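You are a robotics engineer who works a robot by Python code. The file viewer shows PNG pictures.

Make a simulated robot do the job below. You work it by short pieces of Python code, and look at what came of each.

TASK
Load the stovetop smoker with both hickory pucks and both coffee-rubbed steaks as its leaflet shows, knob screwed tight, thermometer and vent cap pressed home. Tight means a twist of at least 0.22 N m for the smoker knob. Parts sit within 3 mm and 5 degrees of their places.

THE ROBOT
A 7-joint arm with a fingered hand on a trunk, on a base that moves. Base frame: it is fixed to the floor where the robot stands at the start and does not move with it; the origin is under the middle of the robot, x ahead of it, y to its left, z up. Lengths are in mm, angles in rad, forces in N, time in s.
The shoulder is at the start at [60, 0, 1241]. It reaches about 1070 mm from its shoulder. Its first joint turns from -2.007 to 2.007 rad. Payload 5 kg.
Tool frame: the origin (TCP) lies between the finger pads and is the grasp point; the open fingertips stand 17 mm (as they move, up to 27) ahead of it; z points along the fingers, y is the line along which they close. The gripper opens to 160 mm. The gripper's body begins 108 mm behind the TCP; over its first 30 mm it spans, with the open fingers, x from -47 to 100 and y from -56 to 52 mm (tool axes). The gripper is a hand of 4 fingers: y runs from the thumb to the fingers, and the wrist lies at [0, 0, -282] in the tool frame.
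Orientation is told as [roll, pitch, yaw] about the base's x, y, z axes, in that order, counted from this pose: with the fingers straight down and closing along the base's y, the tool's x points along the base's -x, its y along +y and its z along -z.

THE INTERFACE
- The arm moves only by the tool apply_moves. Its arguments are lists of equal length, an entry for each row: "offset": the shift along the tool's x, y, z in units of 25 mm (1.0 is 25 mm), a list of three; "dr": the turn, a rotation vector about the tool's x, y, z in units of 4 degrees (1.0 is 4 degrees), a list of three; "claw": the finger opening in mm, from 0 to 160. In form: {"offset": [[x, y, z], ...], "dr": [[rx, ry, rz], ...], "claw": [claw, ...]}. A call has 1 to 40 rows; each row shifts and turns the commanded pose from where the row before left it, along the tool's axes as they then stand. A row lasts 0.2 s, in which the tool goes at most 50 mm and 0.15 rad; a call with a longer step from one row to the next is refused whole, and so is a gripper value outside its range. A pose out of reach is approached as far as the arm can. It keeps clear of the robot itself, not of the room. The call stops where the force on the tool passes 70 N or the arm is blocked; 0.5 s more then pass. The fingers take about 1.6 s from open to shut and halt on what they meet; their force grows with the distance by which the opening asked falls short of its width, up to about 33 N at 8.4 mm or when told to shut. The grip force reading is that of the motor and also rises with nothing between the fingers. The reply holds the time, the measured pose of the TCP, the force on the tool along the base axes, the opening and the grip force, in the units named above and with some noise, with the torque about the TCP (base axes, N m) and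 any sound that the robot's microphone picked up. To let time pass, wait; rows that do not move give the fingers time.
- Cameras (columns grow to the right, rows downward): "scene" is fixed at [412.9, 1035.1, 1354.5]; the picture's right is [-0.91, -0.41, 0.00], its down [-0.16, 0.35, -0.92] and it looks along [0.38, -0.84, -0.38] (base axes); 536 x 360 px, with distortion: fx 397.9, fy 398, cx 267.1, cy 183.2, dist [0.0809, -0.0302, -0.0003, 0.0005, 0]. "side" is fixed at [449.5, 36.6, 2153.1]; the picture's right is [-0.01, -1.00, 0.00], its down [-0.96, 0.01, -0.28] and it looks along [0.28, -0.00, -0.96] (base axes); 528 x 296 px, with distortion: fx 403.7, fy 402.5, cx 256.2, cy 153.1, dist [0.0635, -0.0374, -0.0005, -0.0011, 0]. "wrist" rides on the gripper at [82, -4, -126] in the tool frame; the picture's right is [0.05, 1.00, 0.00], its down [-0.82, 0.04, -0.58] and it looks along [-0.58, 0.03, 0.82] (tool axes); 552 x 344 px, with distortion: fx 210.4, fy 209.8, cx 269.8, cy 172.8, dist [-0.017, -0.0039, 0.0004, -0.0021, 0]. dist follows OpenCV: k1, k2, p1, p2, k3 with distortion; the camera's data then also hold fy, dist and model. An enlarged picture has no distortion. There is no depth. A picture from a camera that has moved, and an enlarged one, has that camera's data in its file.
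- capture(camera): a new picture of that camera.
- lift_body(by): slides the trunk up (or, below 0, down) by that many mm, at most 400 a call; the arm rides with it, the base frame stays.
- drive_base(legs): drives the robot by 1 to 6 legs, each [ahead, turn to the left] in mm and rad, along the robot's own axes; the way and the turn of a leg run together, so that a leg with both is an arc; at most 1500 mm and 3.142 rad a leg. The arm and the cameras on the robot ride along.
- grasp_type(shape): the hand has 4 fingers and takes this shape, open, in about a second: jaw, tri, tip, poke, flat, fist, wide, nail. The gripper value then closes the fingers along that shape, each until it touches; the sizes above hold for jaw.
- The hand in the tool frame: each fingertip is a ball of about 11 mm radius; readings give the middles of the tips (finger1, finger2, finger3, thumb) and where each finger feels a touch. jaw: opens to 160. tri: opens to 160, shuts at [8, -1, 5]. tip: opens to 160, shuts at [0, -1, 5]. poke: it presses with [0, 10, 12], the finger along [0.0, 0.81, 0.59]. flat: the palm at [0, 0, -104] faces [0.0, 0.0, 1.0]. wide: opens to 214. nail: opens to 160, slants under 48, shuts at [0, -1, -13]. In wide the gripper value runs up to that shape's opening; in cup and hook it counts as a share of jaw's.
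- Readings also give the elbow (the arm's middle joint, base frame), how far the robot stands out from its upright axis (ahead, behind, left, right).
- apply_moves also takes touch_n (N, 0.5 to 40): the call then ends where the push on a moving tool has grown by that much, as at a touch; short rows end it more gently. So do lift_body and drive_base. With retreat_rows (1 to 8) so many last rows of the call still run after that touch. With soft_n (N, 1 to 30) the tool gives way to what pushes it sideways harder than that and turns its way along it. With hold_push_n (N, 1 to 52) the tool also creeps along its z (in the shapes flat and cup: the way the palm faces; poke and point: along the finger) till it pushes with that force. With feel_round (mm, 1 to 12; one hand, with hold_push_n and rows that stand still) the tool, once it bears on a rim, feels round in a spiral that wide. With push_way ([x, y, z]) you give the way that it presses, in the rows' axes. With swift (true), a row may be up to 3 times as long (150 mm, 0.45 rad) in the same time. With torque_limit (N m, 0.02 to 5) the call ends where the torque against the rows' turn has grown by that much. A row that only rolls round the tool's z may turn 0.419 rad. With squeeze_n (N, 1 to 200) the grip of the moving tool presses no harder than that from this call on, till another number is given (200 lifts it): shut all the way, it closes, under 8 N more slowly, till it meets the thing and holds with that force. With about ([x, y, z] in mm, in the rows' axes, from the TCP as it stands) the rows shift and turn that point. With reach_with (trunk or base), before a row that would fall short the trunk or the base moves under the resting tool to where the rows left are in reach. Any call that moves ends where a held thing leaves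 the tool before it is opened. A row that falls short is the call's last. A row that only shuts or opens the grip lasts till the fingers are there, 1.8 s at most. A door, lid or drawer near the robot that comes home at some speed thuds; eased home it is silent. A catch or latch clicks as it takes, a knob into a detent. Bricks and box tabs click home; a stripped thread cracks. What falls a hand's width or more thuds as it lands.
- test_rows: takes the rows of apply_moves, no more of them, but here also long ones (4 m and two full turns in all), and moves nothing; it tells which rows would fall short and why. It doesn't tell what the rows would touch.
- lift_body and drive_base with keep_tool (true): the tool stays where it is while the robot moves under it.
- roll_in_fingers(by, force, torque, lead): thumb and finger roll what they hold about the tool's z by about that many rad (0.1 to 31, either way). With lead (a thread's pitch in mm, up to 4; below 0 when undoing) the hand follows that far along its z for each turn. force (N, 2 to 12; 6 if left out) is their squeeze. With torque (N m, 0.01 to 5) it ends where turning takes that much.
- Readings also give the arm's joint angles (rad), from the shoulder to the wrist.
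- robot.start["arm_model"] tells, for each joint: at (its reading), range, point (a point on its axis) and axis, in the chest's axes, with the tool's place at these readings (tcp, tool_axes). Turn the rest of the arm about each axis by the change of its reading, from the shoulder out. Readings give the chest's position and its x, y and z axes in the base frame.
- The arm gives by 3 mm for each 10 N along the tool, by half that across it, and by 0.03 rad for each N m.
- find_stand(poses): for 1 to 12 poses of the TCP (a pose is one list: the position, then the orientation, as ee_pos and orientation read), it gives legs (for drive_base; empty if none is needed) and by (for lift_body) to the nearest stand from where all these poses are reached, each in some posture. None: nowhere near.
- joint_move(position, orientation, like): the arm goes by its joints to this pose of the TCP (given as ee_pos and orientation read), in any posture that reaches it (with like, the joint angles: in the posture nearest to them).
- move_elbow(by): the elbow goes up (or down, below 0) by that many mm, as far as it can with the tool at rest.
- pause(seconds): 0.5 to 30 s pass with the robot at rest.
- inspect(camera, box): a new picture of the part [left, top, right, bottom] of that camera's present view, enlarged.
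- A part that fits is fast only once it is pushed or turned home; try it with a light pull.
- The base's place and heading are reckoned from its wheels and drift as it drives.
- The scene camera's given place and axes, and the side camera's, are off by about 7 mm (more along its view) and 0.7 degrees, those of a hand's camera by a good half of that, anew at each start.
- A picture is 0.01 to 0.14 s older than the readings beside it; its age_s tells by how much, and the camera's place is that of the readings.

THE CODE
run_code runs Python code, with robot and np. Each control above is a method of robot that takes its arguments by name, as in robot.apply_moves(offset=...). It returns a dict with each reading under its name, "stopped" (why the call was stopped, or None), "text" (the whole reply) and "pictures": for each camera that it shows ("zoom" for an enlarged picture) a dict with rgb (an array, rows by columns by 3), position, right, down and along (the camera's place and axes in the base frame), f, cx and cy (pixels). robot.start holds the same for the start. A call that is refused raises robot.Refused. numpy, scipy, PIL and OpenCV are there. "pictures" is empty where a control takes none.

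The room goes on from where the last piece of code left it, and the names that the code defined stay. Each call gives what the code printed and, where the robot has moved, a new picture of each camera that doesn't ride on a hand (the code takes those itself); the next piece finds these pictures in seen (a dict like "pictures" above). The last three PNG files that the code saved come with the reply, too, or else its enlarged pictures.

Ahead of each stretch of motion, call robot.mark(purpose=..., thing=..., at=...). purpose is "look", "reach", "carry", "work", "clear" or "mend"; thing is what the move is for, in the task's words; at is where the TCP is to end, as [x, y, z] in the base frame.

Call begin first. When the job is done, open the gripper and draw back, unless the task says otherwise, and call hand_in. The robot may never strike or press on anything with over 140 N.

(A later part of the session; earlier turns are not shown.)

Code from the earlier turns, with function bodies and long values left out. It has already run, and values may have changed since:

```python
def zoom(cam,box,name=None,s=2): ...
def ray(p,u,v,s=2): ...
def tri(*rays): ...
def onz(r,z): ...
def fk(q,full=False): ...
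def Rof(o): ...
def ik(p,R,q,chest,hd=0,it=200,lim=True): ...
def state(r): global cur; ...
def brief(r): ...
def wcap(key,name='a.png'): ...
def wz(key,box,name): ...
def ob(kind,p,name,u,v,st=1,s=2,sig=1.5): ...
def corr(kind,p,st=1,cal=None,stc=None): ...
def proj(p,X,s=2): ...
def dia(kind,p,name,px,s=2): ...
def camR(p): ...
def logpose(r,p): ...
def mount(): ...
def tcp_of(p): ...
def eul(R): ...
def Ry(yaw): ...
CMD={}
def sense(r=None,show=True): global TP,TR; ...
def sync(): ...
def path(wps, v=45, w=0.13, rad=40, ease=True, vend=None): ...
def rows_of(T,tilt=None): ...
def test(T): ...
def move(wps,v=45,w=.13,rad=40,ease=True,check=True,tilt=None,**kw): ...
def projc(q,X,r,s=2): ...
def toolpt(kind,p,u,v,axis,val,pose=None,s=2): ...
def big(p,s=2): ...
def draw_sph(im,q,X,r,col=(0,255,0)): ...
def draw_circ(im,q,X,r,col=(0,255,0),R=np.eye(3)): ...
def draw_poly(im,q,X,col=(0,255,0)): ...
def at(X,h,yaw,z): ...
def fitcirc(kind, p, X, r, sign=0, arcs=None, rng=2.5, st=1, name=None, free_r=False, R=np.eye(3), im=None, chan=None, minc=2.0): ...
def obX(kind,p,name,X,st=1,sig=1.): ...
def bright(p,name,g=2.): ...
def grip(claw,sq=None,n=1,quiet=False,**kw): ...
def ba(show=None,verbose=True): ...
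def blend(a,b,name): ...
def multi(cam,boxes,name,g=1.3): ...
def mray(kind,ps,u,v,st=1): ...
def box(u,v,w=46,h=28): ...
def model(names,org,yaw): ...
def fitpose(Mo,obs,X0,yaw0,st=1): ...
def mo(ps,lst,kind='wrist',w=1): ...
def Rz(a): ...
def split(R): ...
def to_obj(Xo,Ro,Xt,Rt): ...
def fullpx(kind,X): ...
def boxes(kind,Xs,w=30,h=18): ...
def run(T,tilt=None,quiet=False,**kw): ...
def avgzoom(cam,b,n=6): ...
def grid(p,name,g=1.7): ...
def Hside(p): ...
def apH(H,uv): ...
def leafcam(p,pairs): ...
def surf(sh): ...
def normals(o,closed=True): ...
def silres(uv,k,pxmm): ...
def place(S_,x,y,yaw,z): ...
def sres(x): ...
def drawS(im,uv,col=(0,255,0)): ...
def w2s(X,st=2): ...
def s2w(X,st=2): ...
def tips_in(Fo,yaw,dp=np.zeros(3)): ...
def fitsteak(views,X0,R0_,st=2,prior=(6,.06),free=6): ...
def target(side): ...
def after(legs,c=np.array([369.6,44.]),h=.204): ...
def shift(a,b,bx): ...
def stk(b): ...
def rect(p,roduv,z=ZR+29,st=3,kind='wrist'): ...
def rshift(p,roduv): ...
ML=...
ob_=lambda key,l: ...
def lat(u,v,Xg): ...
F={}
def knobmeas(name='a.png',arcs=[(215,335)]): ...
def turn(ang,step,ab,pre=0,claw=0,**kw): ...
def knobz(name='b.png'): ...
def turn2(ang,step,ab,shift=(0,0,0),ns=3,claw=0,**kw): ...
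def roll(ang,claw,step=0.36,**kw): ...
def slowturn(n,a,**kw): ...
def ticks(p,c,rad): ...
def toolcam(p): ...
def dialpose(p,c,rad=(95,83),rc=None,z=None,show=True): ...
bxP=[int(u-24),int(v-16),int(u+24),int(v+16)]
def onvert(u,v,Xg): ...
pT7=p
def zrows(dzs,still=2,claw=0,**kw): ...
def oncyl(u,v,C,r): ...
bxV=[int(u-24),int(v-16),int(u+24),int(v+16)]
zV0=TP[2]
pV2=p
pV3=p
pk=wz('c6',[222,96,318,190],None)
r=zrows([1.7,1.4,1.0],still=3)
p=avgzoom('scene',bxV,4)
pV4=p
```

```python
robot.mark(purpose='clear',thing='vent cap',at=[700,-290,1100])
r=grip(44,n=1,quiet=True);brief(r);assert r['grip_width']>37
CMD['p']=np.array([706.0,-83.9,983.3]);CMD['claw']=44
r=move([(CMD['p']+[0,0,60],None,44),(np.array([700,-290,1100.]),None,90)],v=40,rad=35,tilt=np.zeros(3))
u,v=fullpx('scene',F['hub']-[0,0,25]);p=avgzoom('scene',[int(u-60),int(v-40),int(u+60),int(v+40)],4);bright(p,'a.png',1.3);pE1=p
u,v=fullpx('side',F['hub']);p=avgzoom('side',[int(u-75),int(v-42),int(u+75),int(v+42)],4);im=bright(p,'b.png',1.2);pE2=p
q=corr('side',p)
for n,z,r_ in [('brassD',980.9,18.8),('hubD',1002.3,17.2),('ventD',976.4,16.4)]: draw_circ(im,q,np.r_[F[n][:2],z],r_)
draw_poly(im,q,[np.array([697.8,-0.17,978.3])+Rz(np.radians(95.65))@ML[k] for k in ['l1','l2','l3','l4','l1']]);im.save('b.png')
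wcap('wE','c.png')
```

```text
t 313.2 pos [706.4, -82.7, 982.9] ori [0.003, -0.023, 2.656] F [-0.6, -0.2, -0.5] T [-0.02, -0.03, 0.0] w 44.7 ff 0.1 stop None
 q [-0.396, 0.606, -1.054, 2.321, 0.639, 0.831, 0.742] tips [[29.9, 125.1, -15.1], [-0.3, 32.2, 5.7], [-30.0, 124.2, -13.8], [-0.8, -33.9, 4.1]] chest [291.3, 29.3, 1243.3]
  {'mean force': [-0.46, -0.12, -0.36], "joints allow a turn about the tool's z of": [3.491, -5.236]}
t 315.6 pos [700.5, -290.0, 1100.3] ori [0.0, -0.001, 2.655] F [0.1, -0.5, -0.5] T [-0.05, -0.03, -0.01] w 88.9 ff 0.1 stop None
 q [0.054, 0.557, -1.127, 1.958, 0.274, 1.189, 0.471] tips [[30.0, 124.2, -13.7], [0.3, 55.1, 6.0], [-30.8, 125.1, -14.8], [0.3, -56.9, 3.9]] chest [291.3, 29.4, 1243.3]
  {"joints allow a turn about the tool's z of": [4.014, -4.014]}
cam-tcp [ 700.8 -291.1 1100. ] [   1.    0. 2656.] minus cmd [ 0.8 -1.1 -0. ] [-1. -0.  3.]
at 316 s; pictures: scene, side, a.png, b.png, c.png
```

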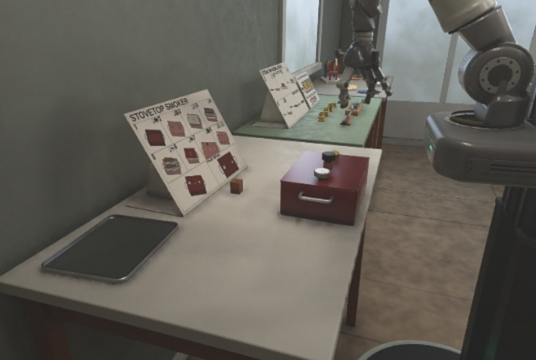

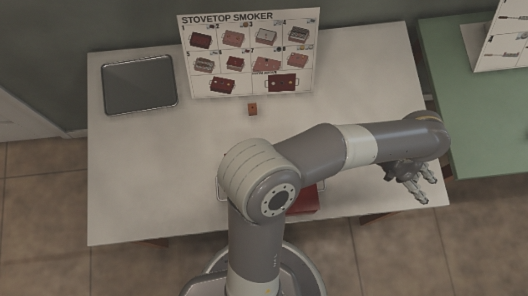

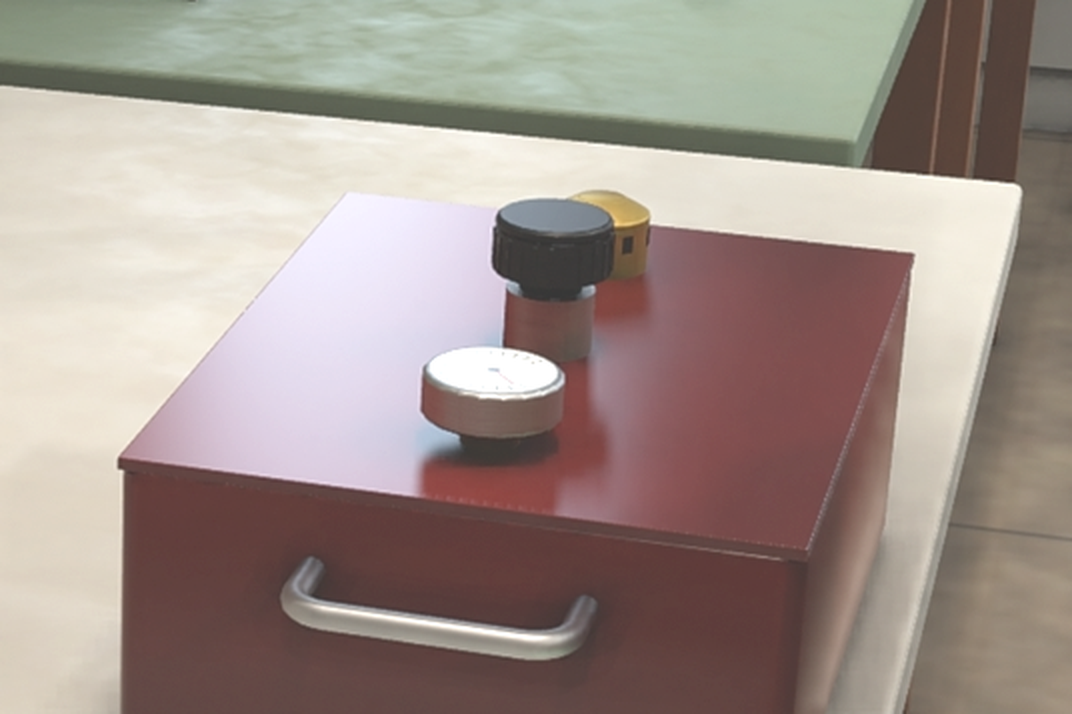

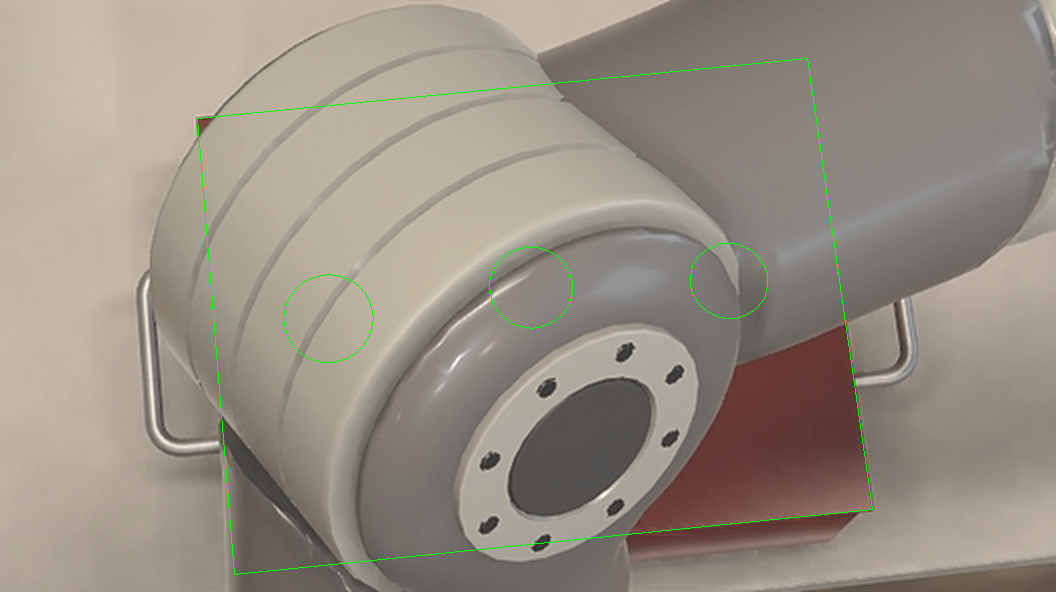

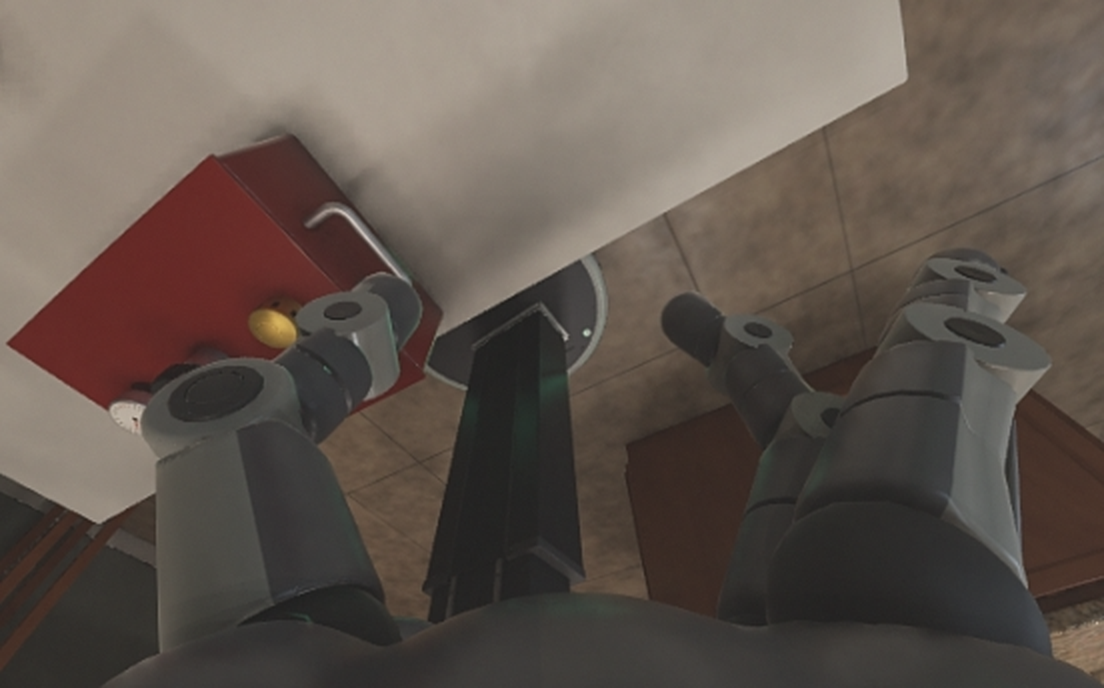

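```python
p=avgzoom('scene',bxV,5);blend(pV3,p,'a.png')
p2=avgzoom('scene',bxP,5);blend(pT7,p2,'b.png')
q=corr('scene',p2);print('dial',onvert(537,432,F['brass']))
knobz('c.png')
q=corr('scene',p);print('cap bottom',onvert(580,630.5,F['ventD']+16.4*np.array([-0.25,0.97,0])))
```

```text
dial (np.float64(-0.02), np.float64(980.9), array([-0.96, -0.29,  0.  ]))
knob top 1002.35 33.0
cap bottom (np.float64(7.35), np.float64(959.5), array([-0.97, -0.25,  0.  ]))
at 316 s; pictures: a.png, b.png, c.png
```

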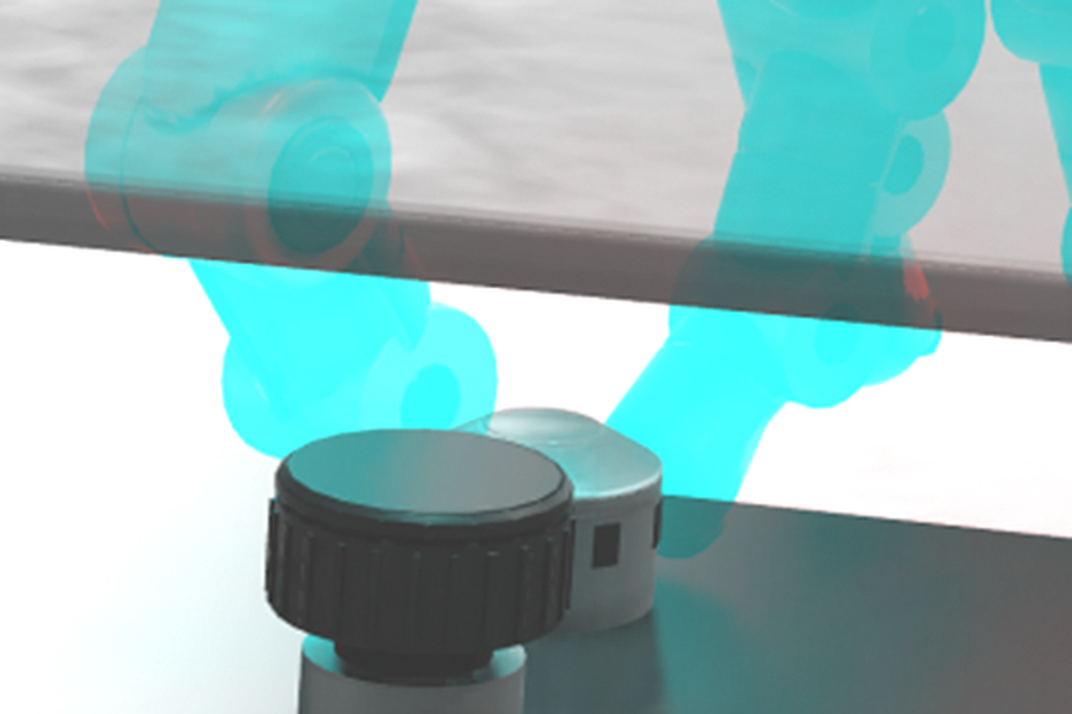

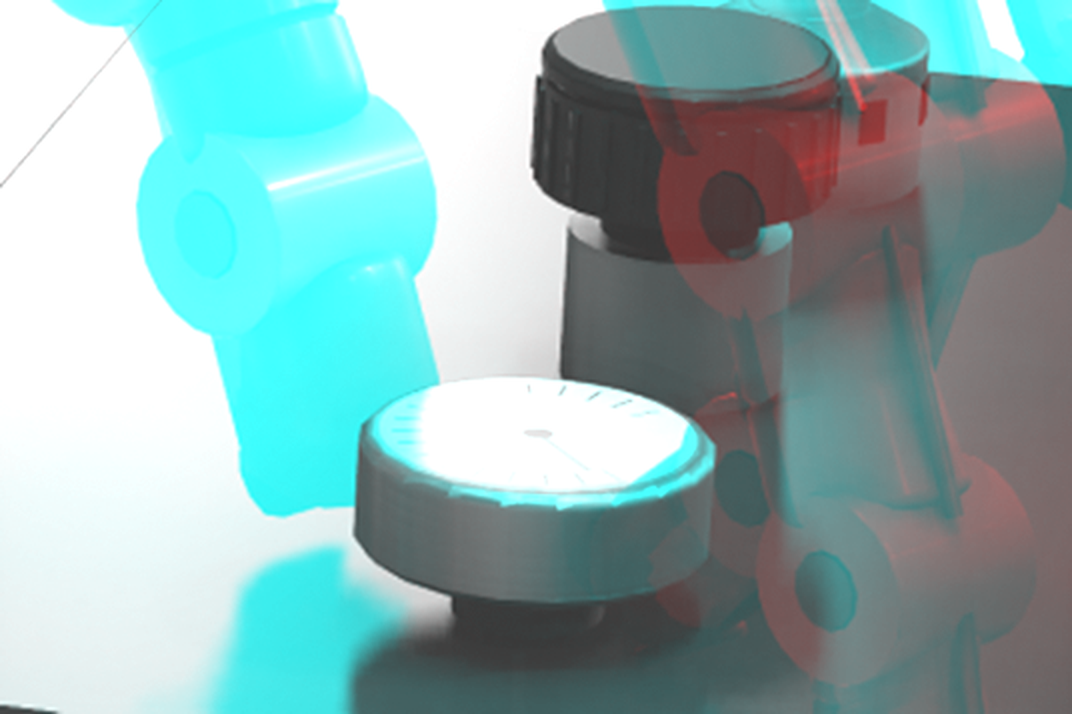

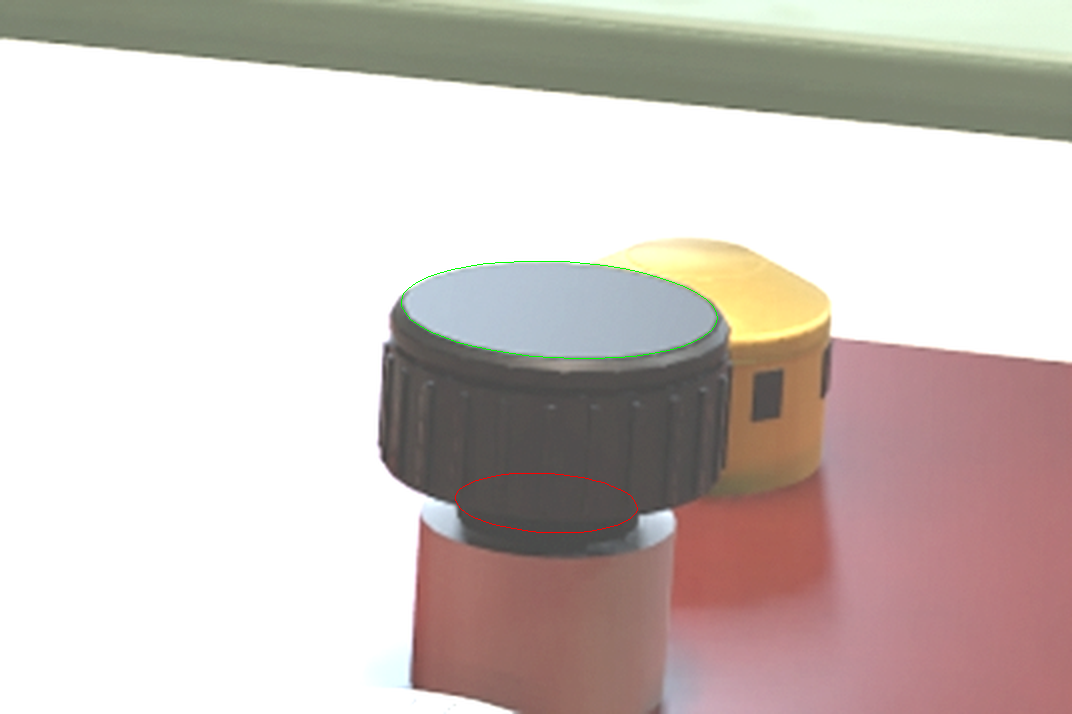

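Request:
hand_in()

```text
Handed in.
```

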